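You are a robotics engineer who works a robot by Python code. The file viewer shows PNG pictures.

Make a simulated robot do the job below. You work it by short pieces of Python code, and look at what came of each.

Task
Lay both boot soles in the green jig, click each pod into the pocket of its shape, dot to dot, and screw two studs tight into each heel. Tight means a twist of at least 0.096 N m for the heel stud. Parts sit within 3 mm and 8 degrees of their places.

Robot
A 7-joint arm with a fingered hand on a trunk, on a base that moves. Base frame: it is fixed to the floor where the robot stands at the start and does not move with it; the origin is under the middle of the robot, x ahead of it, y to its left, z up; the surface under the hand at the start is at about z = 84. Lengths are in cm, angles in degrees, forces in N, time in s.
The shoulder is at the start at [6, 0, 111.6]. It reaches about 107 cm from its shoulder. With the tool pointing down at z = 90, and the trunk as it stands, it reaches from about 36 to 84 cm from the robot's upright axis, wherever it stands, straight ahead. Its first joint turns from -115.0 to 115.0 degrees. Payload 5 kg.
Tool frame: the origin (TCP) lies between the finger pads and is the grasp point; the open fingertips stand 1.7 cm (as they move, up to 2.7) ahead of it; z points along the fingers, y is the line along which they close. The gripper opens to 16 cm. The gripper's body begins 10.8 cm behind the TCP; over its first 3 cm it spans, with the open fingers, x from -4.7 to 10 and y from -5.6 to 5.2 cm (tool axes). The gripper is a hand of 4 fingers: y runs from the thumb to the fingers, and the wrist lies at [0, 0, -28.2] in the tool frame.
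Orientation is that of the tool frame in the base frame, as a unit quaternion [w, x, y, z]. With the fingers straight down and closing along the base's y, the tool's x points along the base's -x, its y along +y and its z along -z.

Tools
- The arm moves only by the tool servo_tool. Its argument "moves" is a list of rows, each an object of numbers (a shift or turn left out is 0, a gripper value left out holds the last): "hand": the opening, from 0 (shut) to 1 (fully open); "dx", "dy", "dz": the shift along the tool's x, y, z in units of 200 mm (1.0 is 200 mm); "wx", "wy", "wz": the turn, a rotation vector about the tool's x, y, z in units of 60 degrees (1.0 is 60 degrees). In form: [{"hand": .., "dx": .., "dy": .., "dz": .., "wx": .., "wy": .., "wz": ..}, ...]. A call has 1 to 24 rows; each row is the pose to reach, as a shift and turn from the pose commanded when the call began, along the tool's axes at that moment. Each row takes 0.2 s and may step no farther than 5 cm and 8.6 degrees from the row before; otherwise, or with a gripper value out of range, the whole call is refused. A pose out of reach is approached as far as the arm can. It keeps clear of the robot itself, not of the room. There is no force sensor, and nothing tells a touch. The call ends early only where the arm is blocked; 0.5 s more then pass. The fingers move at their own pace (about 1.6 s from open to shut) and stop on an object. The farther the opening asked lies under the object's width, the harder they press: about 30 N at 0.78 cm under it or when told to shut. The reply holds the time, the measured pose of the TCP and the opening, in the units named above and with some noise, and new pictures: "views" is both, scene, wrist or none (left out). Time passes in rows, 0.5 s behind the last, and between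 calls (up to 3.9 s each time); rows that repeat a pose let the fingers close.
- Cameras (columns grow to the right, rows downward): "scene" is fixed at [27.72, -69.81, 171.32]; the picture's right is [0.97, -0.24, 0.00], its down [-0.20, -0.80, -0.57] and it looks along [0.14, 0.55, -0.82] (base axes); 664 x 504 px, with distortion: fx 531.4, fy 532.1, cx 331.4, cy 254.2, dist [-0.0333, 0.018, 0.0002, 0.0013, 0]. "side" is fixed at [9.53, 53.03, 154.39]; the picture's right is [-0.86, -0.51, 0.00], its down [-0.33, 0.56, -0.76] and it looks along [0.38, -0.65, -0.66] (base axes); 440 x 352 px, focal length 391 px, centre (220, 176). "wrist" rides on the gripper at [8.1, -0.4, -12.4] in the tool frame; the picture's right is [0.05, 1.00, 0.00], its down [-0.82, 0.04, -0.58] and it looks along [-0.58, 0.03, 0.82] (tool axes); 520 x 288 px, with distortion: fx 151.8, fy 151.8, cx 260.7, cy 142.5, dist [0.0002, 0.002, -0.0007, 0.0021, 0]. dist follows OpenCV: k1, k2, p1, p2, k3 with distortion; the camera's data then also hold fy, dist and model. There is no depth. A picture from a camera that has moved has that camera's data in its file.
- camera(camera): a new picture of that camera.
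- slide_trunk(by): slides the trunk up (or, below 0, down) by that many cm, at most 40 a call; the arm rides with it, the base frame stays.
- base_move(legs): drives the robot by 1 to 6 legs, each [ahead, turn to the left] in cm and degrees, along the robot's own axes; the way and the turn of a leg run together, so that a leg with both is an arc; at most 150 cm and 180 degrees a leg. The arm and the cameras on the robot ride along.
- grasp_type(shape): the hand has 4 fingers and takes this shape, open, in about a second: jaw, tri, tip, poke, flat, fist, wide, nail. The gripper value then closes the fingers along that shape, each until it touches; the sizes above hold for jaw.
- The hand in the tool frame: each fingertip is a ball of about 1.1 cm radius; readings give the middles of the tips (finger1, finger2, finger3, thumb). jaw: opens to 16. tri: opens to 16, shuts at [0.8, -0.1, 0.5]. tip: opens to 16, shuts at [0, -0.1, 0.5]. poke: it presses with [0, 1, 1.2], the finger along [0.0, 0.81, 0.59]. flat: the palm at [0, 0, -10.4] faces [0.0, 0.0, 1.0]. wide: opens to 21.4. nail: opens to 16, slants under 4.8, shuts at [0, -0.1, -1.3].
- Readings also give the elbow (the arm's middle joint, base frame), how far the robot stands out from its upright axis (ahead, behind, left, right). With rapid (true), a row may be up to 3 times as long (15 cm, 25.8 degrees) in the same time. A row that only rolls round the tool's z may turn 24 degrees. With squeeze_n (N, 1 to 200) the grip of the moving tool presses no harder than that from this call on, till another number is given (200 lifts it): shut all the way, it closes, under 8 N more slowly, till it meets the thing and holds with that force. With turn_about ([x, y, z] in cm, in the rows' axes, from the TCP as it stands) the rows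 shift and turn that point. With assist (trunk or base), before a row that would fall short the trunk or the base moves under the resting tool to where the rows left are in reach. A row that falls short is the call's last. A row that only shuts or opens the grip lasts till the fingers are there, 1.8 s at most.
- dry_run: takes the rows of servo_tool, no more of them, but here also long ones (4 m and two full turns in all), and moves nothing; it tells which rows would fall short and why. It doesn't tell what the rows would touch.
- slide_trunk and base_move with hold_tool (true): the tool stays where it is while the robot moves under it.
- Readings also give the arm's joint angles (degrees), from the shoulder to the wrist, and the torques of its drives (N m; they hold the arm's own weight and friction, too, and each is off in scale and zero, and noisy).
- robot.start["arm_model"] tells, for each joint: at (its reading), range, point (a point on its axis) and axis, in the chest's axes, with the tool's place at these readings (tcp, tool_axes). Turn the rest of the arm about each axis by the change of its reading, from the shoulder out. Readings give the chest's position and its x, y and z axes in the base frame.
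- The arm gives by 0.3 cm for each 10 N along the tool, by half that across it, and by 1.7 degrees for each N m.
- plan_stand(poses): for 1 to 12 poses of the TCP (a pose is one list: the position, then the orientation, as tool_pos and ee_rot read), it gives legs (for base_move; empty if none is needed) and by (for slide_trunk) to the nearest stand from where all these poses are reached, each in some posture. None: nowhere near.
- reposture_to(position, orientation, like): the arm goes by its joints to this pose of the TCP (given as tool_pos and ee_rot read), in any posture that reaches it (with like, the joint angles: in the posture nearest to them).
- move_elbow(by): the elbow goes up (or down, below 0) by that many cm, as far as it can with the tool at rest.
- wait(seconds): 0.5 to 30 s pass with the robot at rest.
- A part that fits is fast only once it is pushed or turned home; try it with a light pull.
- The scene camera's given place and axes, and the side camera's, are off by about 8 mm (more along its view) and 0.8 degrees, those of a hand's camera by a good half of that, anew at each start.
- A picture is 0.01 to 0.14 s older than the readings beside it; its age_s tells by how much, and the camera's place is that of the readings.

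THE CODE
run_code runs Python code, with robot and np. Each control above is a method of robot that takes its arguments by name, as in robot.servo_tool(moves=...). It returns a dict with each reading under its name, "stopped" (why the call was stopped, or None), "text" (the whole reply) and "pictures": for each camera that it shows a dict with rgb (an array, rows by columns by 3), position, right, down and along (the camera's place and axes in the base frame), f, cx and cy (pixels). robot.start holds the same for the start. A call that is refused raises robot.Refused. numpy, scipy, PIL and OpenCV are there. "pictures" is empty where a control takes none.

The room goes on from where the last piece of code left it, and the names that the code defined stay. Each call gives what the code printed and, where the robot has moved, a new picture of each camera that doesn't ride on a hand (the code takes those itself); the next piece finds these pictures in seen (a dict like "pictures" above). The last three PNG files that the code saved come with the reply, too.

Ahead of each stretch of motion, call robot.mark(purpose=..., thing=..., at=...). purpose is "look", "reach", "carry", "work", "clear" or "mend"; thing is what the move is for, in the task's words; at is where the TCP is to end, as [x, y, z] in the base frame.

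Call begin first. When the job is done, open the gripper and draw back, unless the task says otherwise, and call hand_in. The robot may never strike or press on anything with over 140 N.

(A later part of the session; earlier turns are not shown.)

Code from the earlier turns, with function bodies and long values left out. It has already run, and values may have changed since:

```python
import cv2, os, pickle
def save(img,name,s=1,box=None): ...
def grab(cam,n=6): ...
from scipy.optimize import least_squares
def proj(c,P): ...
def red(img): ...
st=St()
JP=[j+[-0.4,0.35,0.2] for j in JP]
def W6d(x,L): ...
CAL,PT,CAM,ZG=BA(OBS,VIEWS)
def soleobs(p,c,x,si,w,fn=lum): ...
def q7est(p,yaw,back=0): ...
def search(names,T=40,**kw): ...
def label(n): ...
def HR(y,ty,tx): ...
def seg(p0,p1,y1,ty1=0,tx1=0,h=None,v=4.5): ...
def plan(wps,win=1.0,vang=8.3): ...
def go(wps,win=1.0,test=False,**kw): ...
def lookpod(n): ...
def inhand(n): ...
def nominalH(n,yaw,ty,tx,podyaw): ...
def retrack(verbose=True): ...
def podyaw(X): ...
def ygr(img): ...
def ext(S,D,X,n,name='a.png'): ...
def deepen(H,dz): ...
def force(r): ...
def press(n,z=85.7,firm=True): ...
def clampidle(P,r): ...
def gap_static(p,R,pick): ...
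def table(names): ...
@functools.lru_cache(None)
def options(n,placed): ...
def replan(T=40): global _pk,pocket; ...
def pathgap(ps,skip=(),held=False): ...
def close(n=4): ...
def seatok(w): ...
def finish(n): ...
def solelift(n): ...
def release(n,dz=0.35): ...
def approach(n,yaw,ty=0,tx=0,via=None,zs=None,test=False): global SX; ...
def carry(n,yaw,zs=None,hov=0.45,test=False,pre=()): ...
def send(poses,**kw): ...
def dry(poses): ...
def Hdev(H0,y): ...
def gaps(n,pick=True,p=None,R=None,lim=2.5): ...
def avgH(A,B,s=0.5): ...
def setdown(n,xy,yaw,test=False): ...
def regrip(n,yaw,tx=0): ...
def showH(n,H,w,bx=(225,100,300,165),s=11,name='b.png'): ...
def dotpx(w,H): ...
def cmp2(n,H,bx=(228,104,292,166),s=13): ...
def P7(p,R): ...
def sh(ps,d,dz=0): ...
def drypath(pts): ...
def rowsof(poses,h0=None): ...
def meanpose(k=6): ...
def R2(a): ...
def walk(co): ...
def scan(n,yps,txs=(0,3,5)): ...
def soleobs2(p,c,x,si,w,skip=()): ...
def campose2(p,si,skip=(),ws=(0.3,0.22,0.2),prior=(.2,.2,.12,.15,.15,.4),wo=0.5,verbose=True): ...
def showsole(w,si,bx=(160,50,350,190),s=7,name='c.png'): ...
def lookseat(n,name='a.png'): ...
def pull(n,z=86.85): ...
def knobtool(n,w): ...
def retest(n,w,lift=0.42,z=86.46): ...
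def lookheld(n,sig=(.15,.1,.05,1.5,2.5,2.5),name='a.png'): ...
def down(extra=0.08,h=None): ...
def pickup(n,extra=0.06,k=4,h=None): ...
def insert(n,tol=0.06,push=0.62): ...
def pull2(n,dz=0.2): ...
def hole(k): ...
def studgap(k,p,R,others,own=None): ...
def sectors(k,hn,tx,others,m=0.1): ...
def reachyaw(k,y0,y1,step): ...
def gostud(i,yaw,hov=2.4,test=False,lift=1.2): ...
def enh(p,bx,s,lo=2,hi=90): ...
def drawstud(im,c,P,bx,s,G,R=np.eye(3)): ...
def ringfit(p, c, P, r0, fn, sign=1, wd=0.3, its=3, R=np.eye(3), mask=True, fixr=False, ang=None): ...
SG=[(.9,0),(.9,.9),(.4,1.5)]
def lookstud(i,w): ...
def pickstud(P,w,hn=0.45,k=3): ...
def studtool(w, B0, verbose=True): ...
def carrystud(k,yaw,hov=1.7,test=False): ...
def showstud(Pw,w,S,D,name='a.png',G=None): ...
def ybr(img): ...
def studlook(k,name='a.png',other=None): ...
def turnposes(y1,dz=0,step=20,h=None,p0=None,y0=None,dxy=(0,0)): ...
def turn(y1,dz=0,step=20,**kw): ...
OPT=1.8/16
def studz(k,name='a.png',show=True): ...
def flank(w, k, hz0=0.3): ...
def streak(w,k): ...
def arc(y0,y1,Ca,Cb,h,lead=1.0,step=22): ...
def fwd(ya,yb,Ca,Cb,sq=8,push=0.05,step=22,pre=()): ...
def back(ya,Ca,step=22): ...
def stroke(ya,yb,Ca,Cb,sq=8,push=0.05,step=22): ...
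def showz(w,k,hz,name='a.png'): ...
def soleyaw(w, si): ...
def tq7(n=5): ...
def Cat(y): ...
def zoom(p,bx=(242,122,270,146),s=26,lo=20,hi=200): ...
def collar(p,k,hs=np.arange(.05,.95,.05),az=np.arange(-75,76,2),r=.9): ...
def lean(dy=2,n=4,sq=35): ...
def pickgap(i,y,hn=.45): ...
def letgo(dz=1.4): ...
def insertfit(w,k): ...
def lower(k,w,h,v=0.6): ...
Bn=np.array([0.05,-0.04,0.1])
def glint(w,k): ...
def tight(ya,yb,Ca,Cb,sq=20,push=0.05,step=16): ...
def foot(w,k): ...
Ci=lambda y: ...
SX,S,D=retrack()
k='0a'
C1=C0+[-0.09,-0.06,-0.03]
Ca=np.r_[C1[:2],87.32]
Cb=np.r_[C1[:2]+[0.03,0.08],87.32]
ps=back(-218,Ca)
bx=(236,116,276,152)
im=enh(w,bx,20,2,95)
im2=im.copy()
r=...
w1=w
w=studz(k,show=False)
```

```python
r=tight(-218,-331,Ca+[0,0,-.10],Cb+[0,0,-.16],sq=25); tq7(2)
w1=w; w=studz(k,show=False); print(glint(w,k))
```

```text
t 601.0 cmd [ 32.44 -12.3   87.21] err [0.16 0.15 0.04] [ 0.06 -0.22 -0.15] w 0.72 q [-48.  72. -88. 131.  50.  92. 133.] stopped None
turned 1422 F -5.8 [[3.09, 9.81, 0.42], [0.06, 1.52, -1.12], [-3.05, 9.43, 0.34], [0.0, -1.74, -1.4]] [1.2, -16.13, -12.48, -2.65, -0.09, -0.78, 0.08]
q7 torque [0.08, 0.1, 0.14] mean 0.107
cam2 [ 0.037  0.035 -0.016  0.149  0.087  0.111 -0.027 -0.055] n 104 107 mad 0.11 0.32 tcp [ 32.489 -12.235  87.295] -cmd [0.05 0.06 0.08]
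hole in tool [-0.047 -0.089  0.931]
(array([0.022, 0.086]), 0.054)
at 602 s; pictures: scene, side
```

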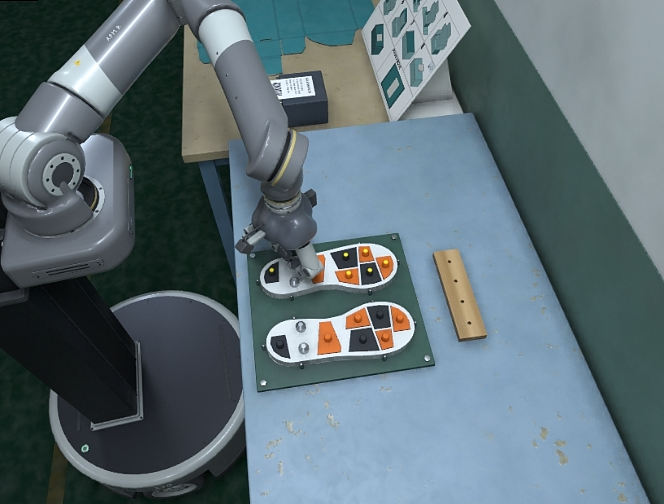

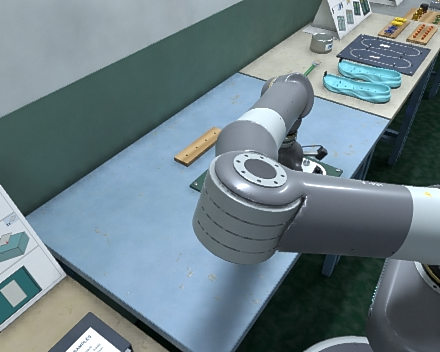

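```python
Ci=lambda y: np.r_[(Ca+(Cb-Ca)*(y+218)/(-119))[:2],87.12+(y+270)*0.001]
r=tight(-270,-300,Ci(-270),Ci(-300),sq=35,push=0.0,step=9); tq7(2)
def more(yb,Ce,sq=35,step=9):
    C=st.p+st.R@Bn; ps=arc(st.yaw,yb+6,C,Ce,0.0,1.0,step)+[(Ce-HR(y,0,0)@Bn,HR(y,0,0),0.0) for y in yb+np.array([3,1.6,.7,0])]
    r=send(ps,rapid=True,squeeze_n=sq); st.turned+=st.yaw-yb; st.yaw=yb; print('turned',st.turned,r['joint torques']); return r
```

```text
t 606.4 cmd [ 32.4  -12.29  87.19] err [0.17 0.   0.05] [-0.04 -0.16 -0.16] w 0.7 q [-48.  65. -85. 131.  50.  83. 107.] stopped None
turned 1452 F -9.1 [[3.02, 9.5, 0.44], [0.06, 1.52, -1.12], [-3.04, 9.99, 0.28], [0.0, -1.74, -1.4]] [-0.16, -16.72, -12.61, -5.48, 0.6, 0.18, 0.14]
q7 torque [0.14, 0.14, 0.13] mean 0.137
at 607 s; pictures: scene, side
```

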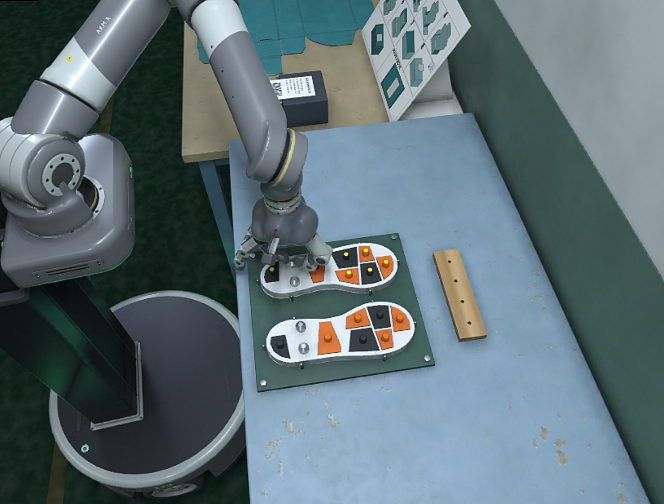

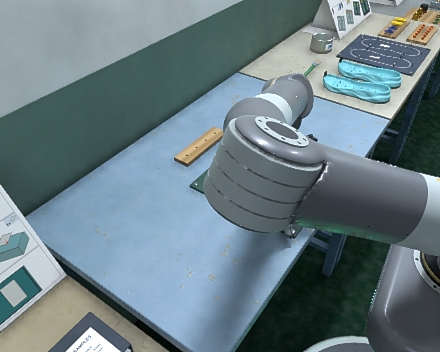

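```python
r=more(-330,Ci(-330)); tq7(2)
w1=w; w=studz(k,show=False); print(glint(w,k)); save(np.hstack([zoom(w1,hi=200),zoom(w,hi=200)]),'a.png')
```

```text
t 609.3 cmd [ 32.44 -12.3   87.16] err [0.12 0.06 0.07] [ 0.03 -0.11 -0.09] w 0.69 q [-49.  72. -88. 131.  50.  91. 132.] stopped None
turned 1482 [-0.03, -16.68, -12.83, -3.88, 0.77, -0.05, 0.2]
q7 torque [0.2, 0.23, 0.21] mean 0.213
cam2 [ 0.002 -0.138 -0.107  0.138  0.18  -0.481  0.01  -0.089] n 101 103 mad 0.1 0.28 tcp [ 32.325 -12.314  87.165] -cmd [-0.11 -0.02  0.01]
hole in tool [-0.227 -0.1    0.802]
(array([-0.018,  0.046]), 0.014)
at 610 s; pictures: scene, side, a.png
```

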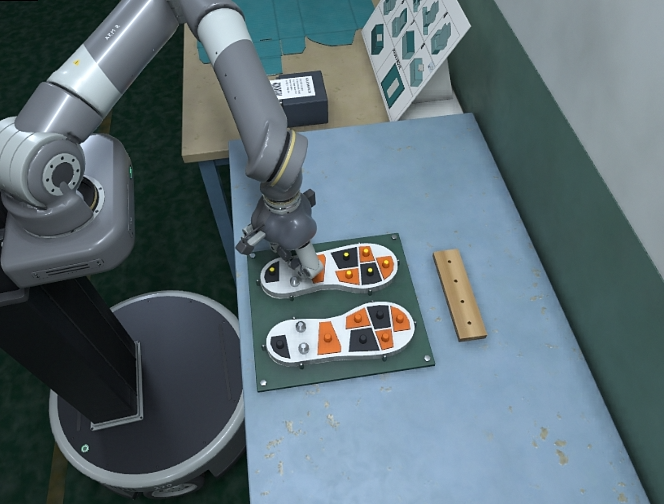

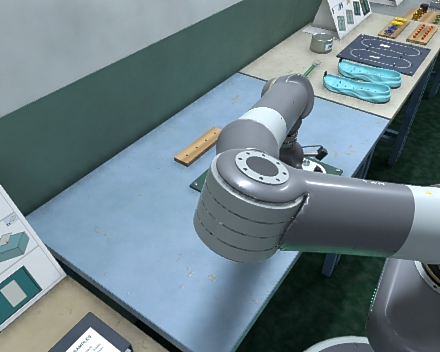

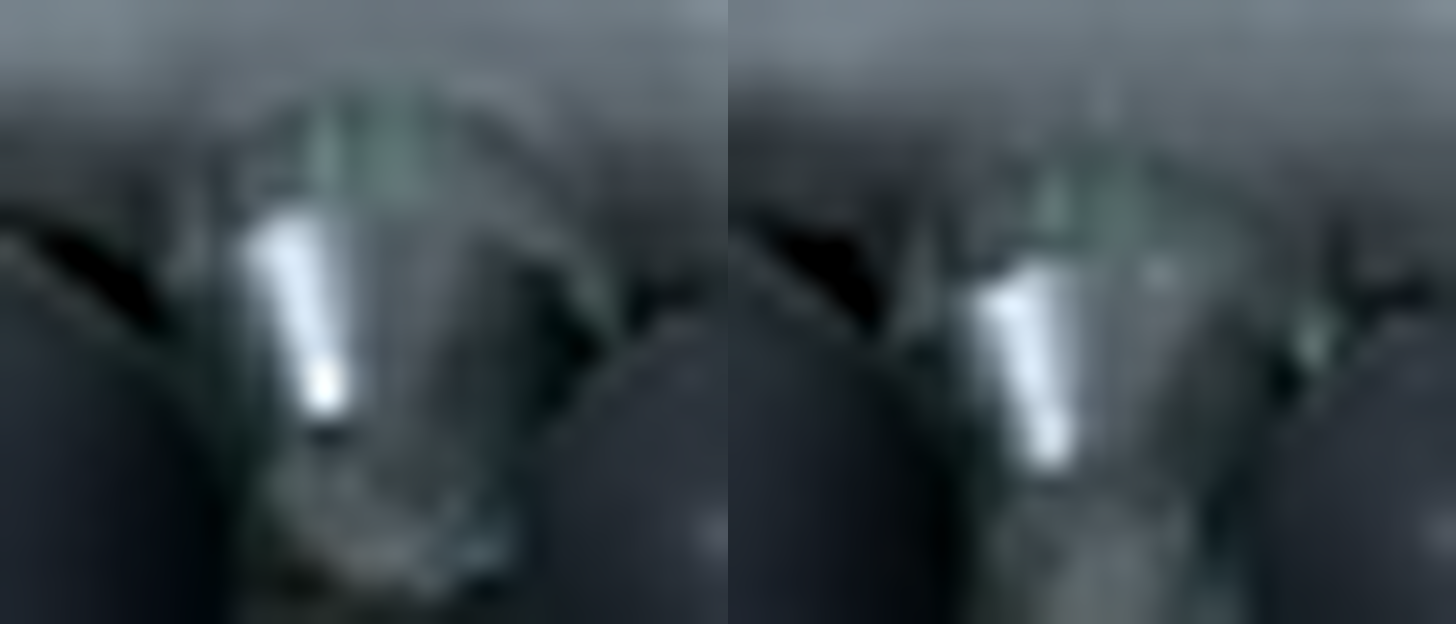

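```python
Cs=Ci(-303)+[0.04,0.04,-0.03]
ps=back(-303,Cs,step=12); print(dry(ps)); r=send(ps,rapid=True); st.yaw=-303
w=studz(k,show=False); print({a:round(float(b),2) for a,b in studgap(k,w['tp'],w['tR'],['0b']).items()})
```

```text
every row is in reach
t 612.2 cmd [ 32.44 -12.25  87.16] err [0.1  0.09 0.06] [ 0.26 -0.25  0.39] w 1.82 q [-48.  66. -85. 131.  50.  85. 109.] stopped None
cam2 [-0.097 -0.174 -0.03   0.076  0.353 -0.26  -0.105 -0.174] n 119 139 mad 0.13 0.33 tcp [ 32.429 -12.331  87.121] -cmd [-0.01 -0.08 -0.04]
hole in tool [-0.111 -0.101  0.757]
{'knobh': 0.17, 'studh': 1.56, 'knobi': 4.27, 'studi': 8.74, 'pin': 2.82, 'plate': 1.4, 'sole': 2.97}
at 612 s; pictures: scene, side
```

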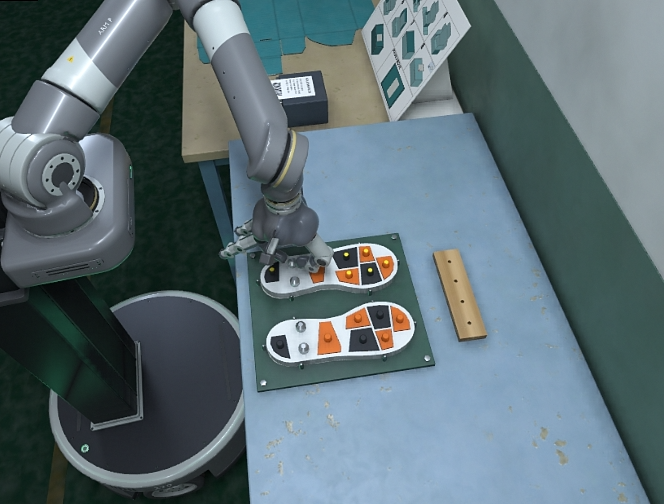

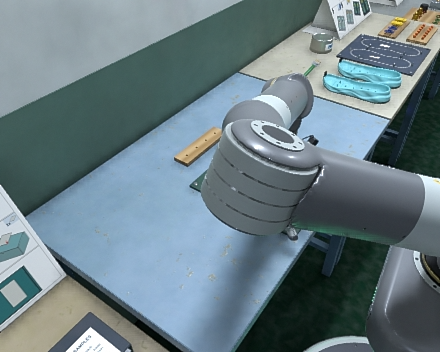

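```python
Cs=Cs+[0.024,0.085,0]; Ra=HR(-303,0,0)
ps=[(Cs-Ra@Bn,Ra,OPT),(Cs-Ra@Bn,Ra,0.0)]+arc(-303,-316,Cs,Cs-[0,0,.02],0.0,1.0,6)+[(Cs-[0,0,.02]-HR(y,0,0)@Bn,HR(y,0,0),0.0) for y in -322+np.array([3,1.6,.7,0])]
r=send(ps,rapid=True,squeeze_n=35); st.yaw=-322; st.turned+=19; print(st.turned,r['joint torques']); tq7(2)
```

```text
t 614.9 cmd [ 32.49 -12.17  87.14] err [0.24 0.08 0.07] [-0.15  0.07  0.43] w 0.58 q [-49.  71. -87. 131.  50.  90. 125.] stopped None
1501 [1.17, -15.91, -12.54, -2.48, -0.12, -0.52, 0.43]
q7 torque [0.43, 0.4, 0.43] mean 0.42
at 616 s; pictures: scene, side
```

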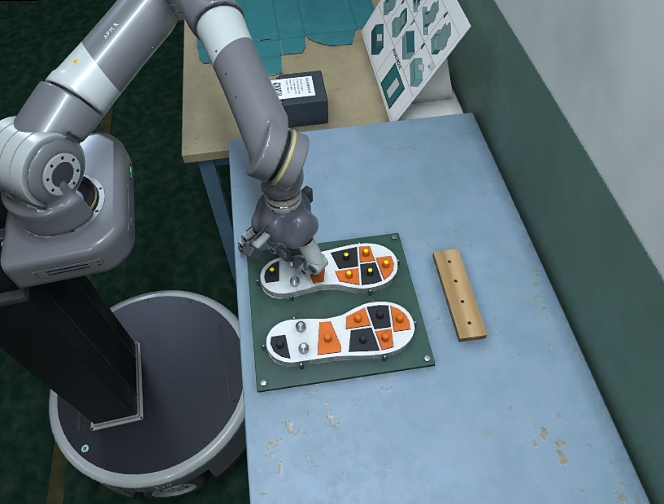

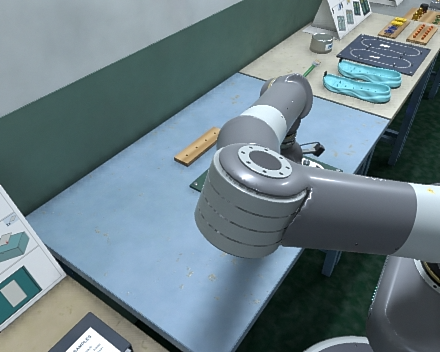

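```python
end=np.array([37.,-1.,103.]); robot.mark(purpose='clear',thing='heel stud',at=[float(a) for a in end])
p=st.p.copy(); ps0=[(p,st.R,OPT)]
h0=st.h; st.h=OPT
ps=plan([(p+[0,0,1.5],None,None,0.9),(p+[0,0,5],None,0.25,2.5),(end,HR(-295,0,0),1.0,3.5)],1.0); st.h=h0
ps=ps0+ps; t=dry(ps); print(len(ps),t); assert 'every row' in t
r=send(ps,squeeze_n=20); st.yaw=-295; print(r['elbow'],r['fingertips'])
```

```text
10 every row is in reach
t 619.0 cmd [ 37.  -1. 103.] err [ 0.1   0.1  -0.22] [ 0.03 -0.25  0.09] w 11.46 q [ -68.   56. -102.  119.   25.   99.  122.] stopped None
[10.37, 27.87, 133.97] [[3.01, 12.51, -1.53], [-0.07, 7.19, 0.68], [-2.98, 12.53, -1.56], [-0.03, -7.25, 0.56]]
at 619 s; pictures: scene, side
```

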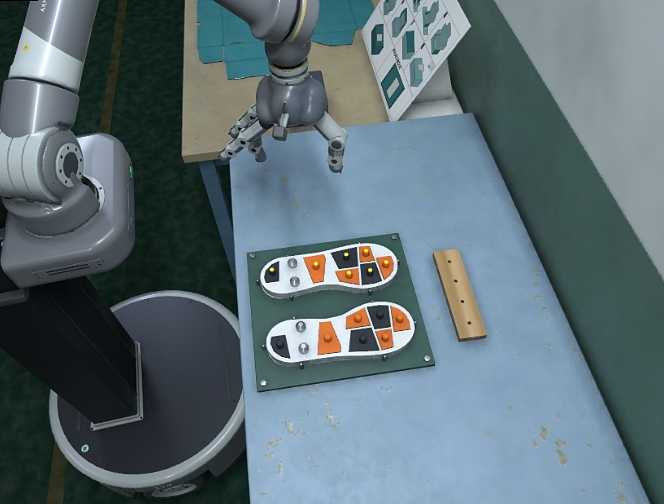

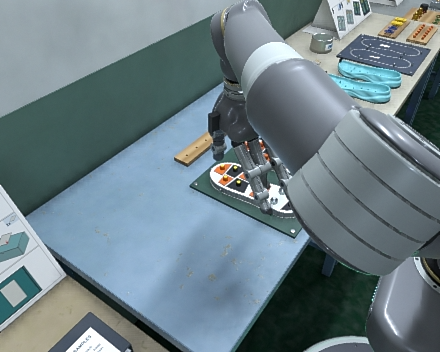

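```python
S=grab('scene',12); wq=grab('wrist',8)
for si in(0,1):
    x=SX[si].copy()
    for wd in(0.35,0.25,0.2):
        L,u,nn=soleobs(S,CAM['S'],x,si,wd,red)
        def f(y):
            xx=x.copy(); xx[[0,1,5]]=y[:3]; return ((proj(CAM['S'],W6d(xx,L))-u)*nn).sum(1)+y[3]
        s=least_squares(f,np.r_[x[[0,1,5]],0],loss='cauchy',f_scale=.2); x[[0,1,5]]=s.x[:3]
    print('sole',si,'vs jig',(x[[0,1,5]]-JP[si]).round(2),'n',len(s.fun),np.median(np.abs(s.fun)).round(2))
save(enh(S,(240,225,445,395),6,0.5,99.8),'a.png')
s0=robot.start['pictures']['scene']['rgb']; save(np.hstack([s0,S['rgb']]),'b.png'); save(cv2.resize(wq['rgb'],None,fx=2.5,fy=2.5,interpolation=cv2.INTER_CUBIC),'c.png')
```

```text
sole 0 vs jig [ 0.05 -0.03 -0.21] n 200 0.14
sole 1 vs jig [ 0.15 -0.06 -0.08] n 200 0.14
at 619 s; pictures: a.png, b.png, c.png
```

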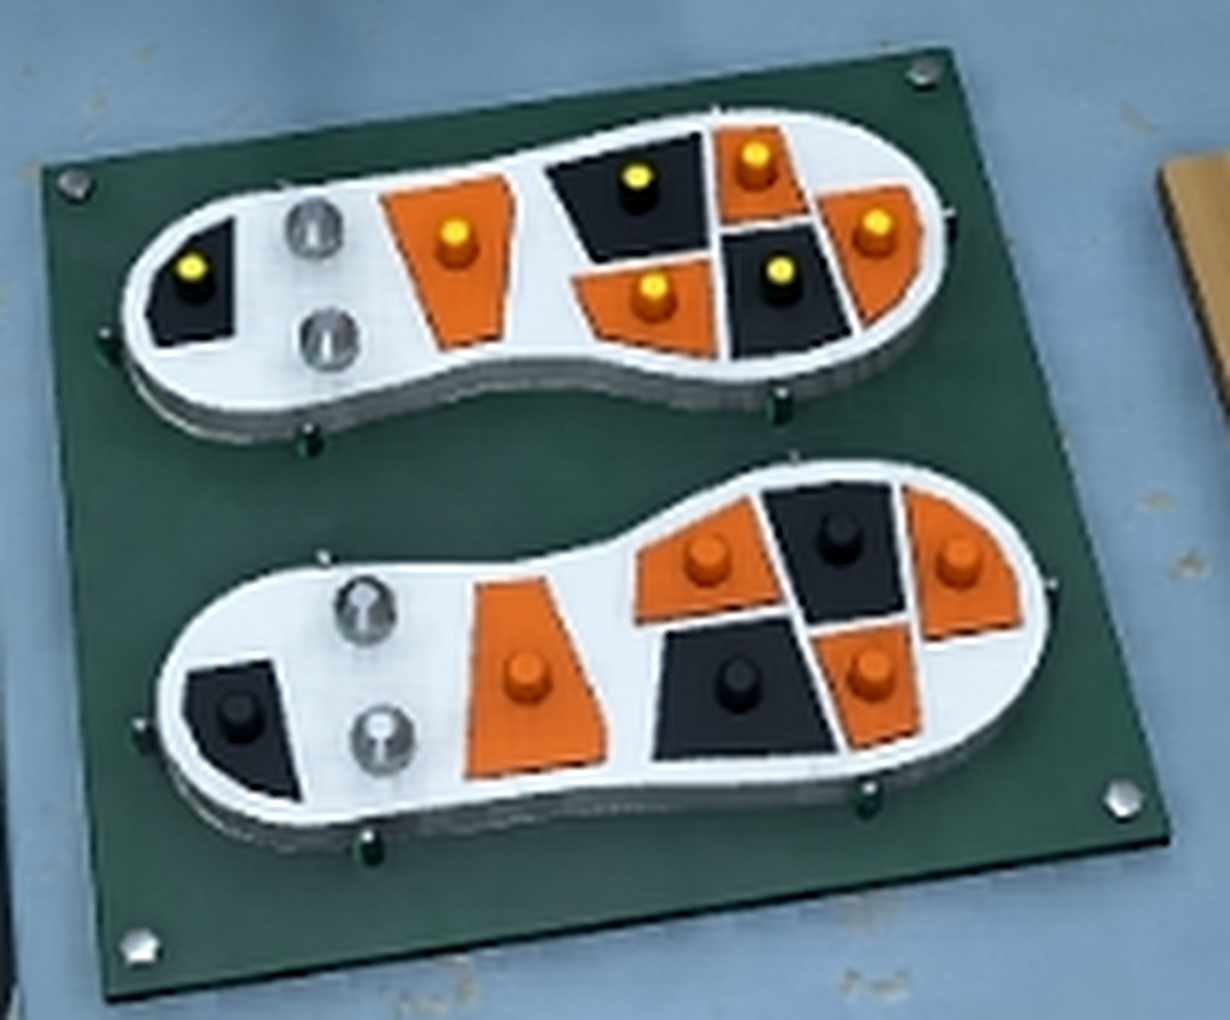

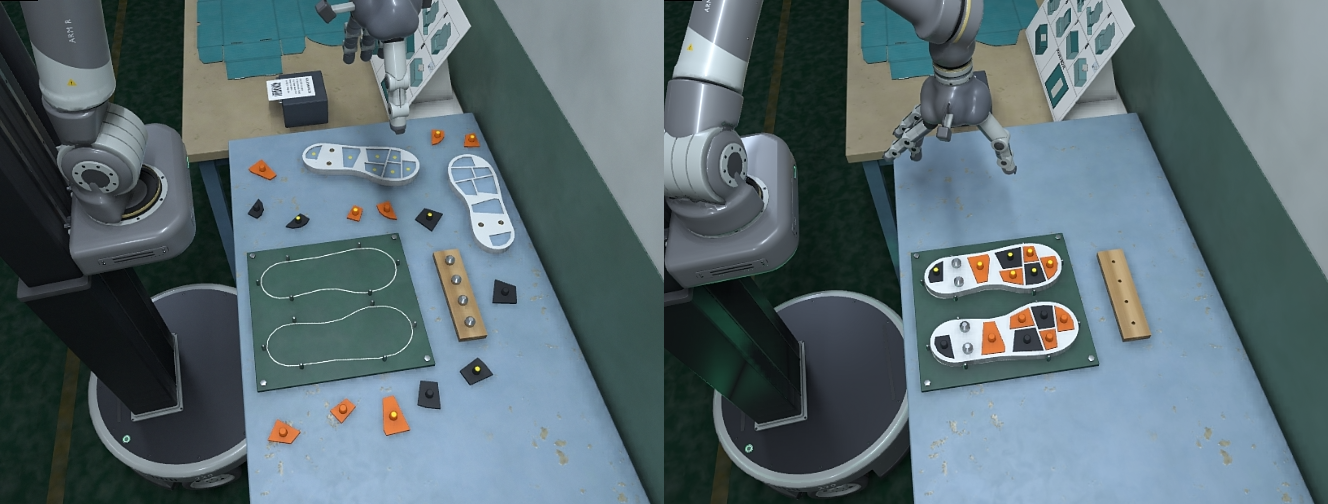

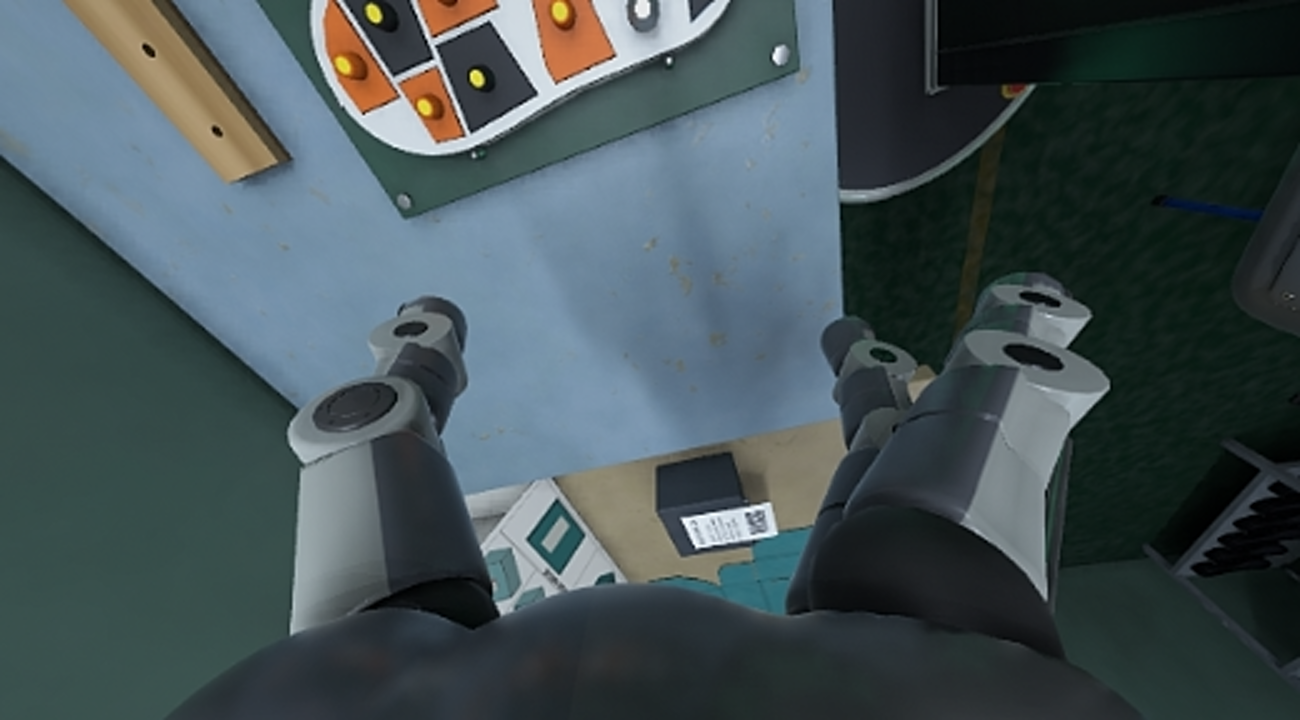

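Request:
hand_in()

```text
Handed in.
```

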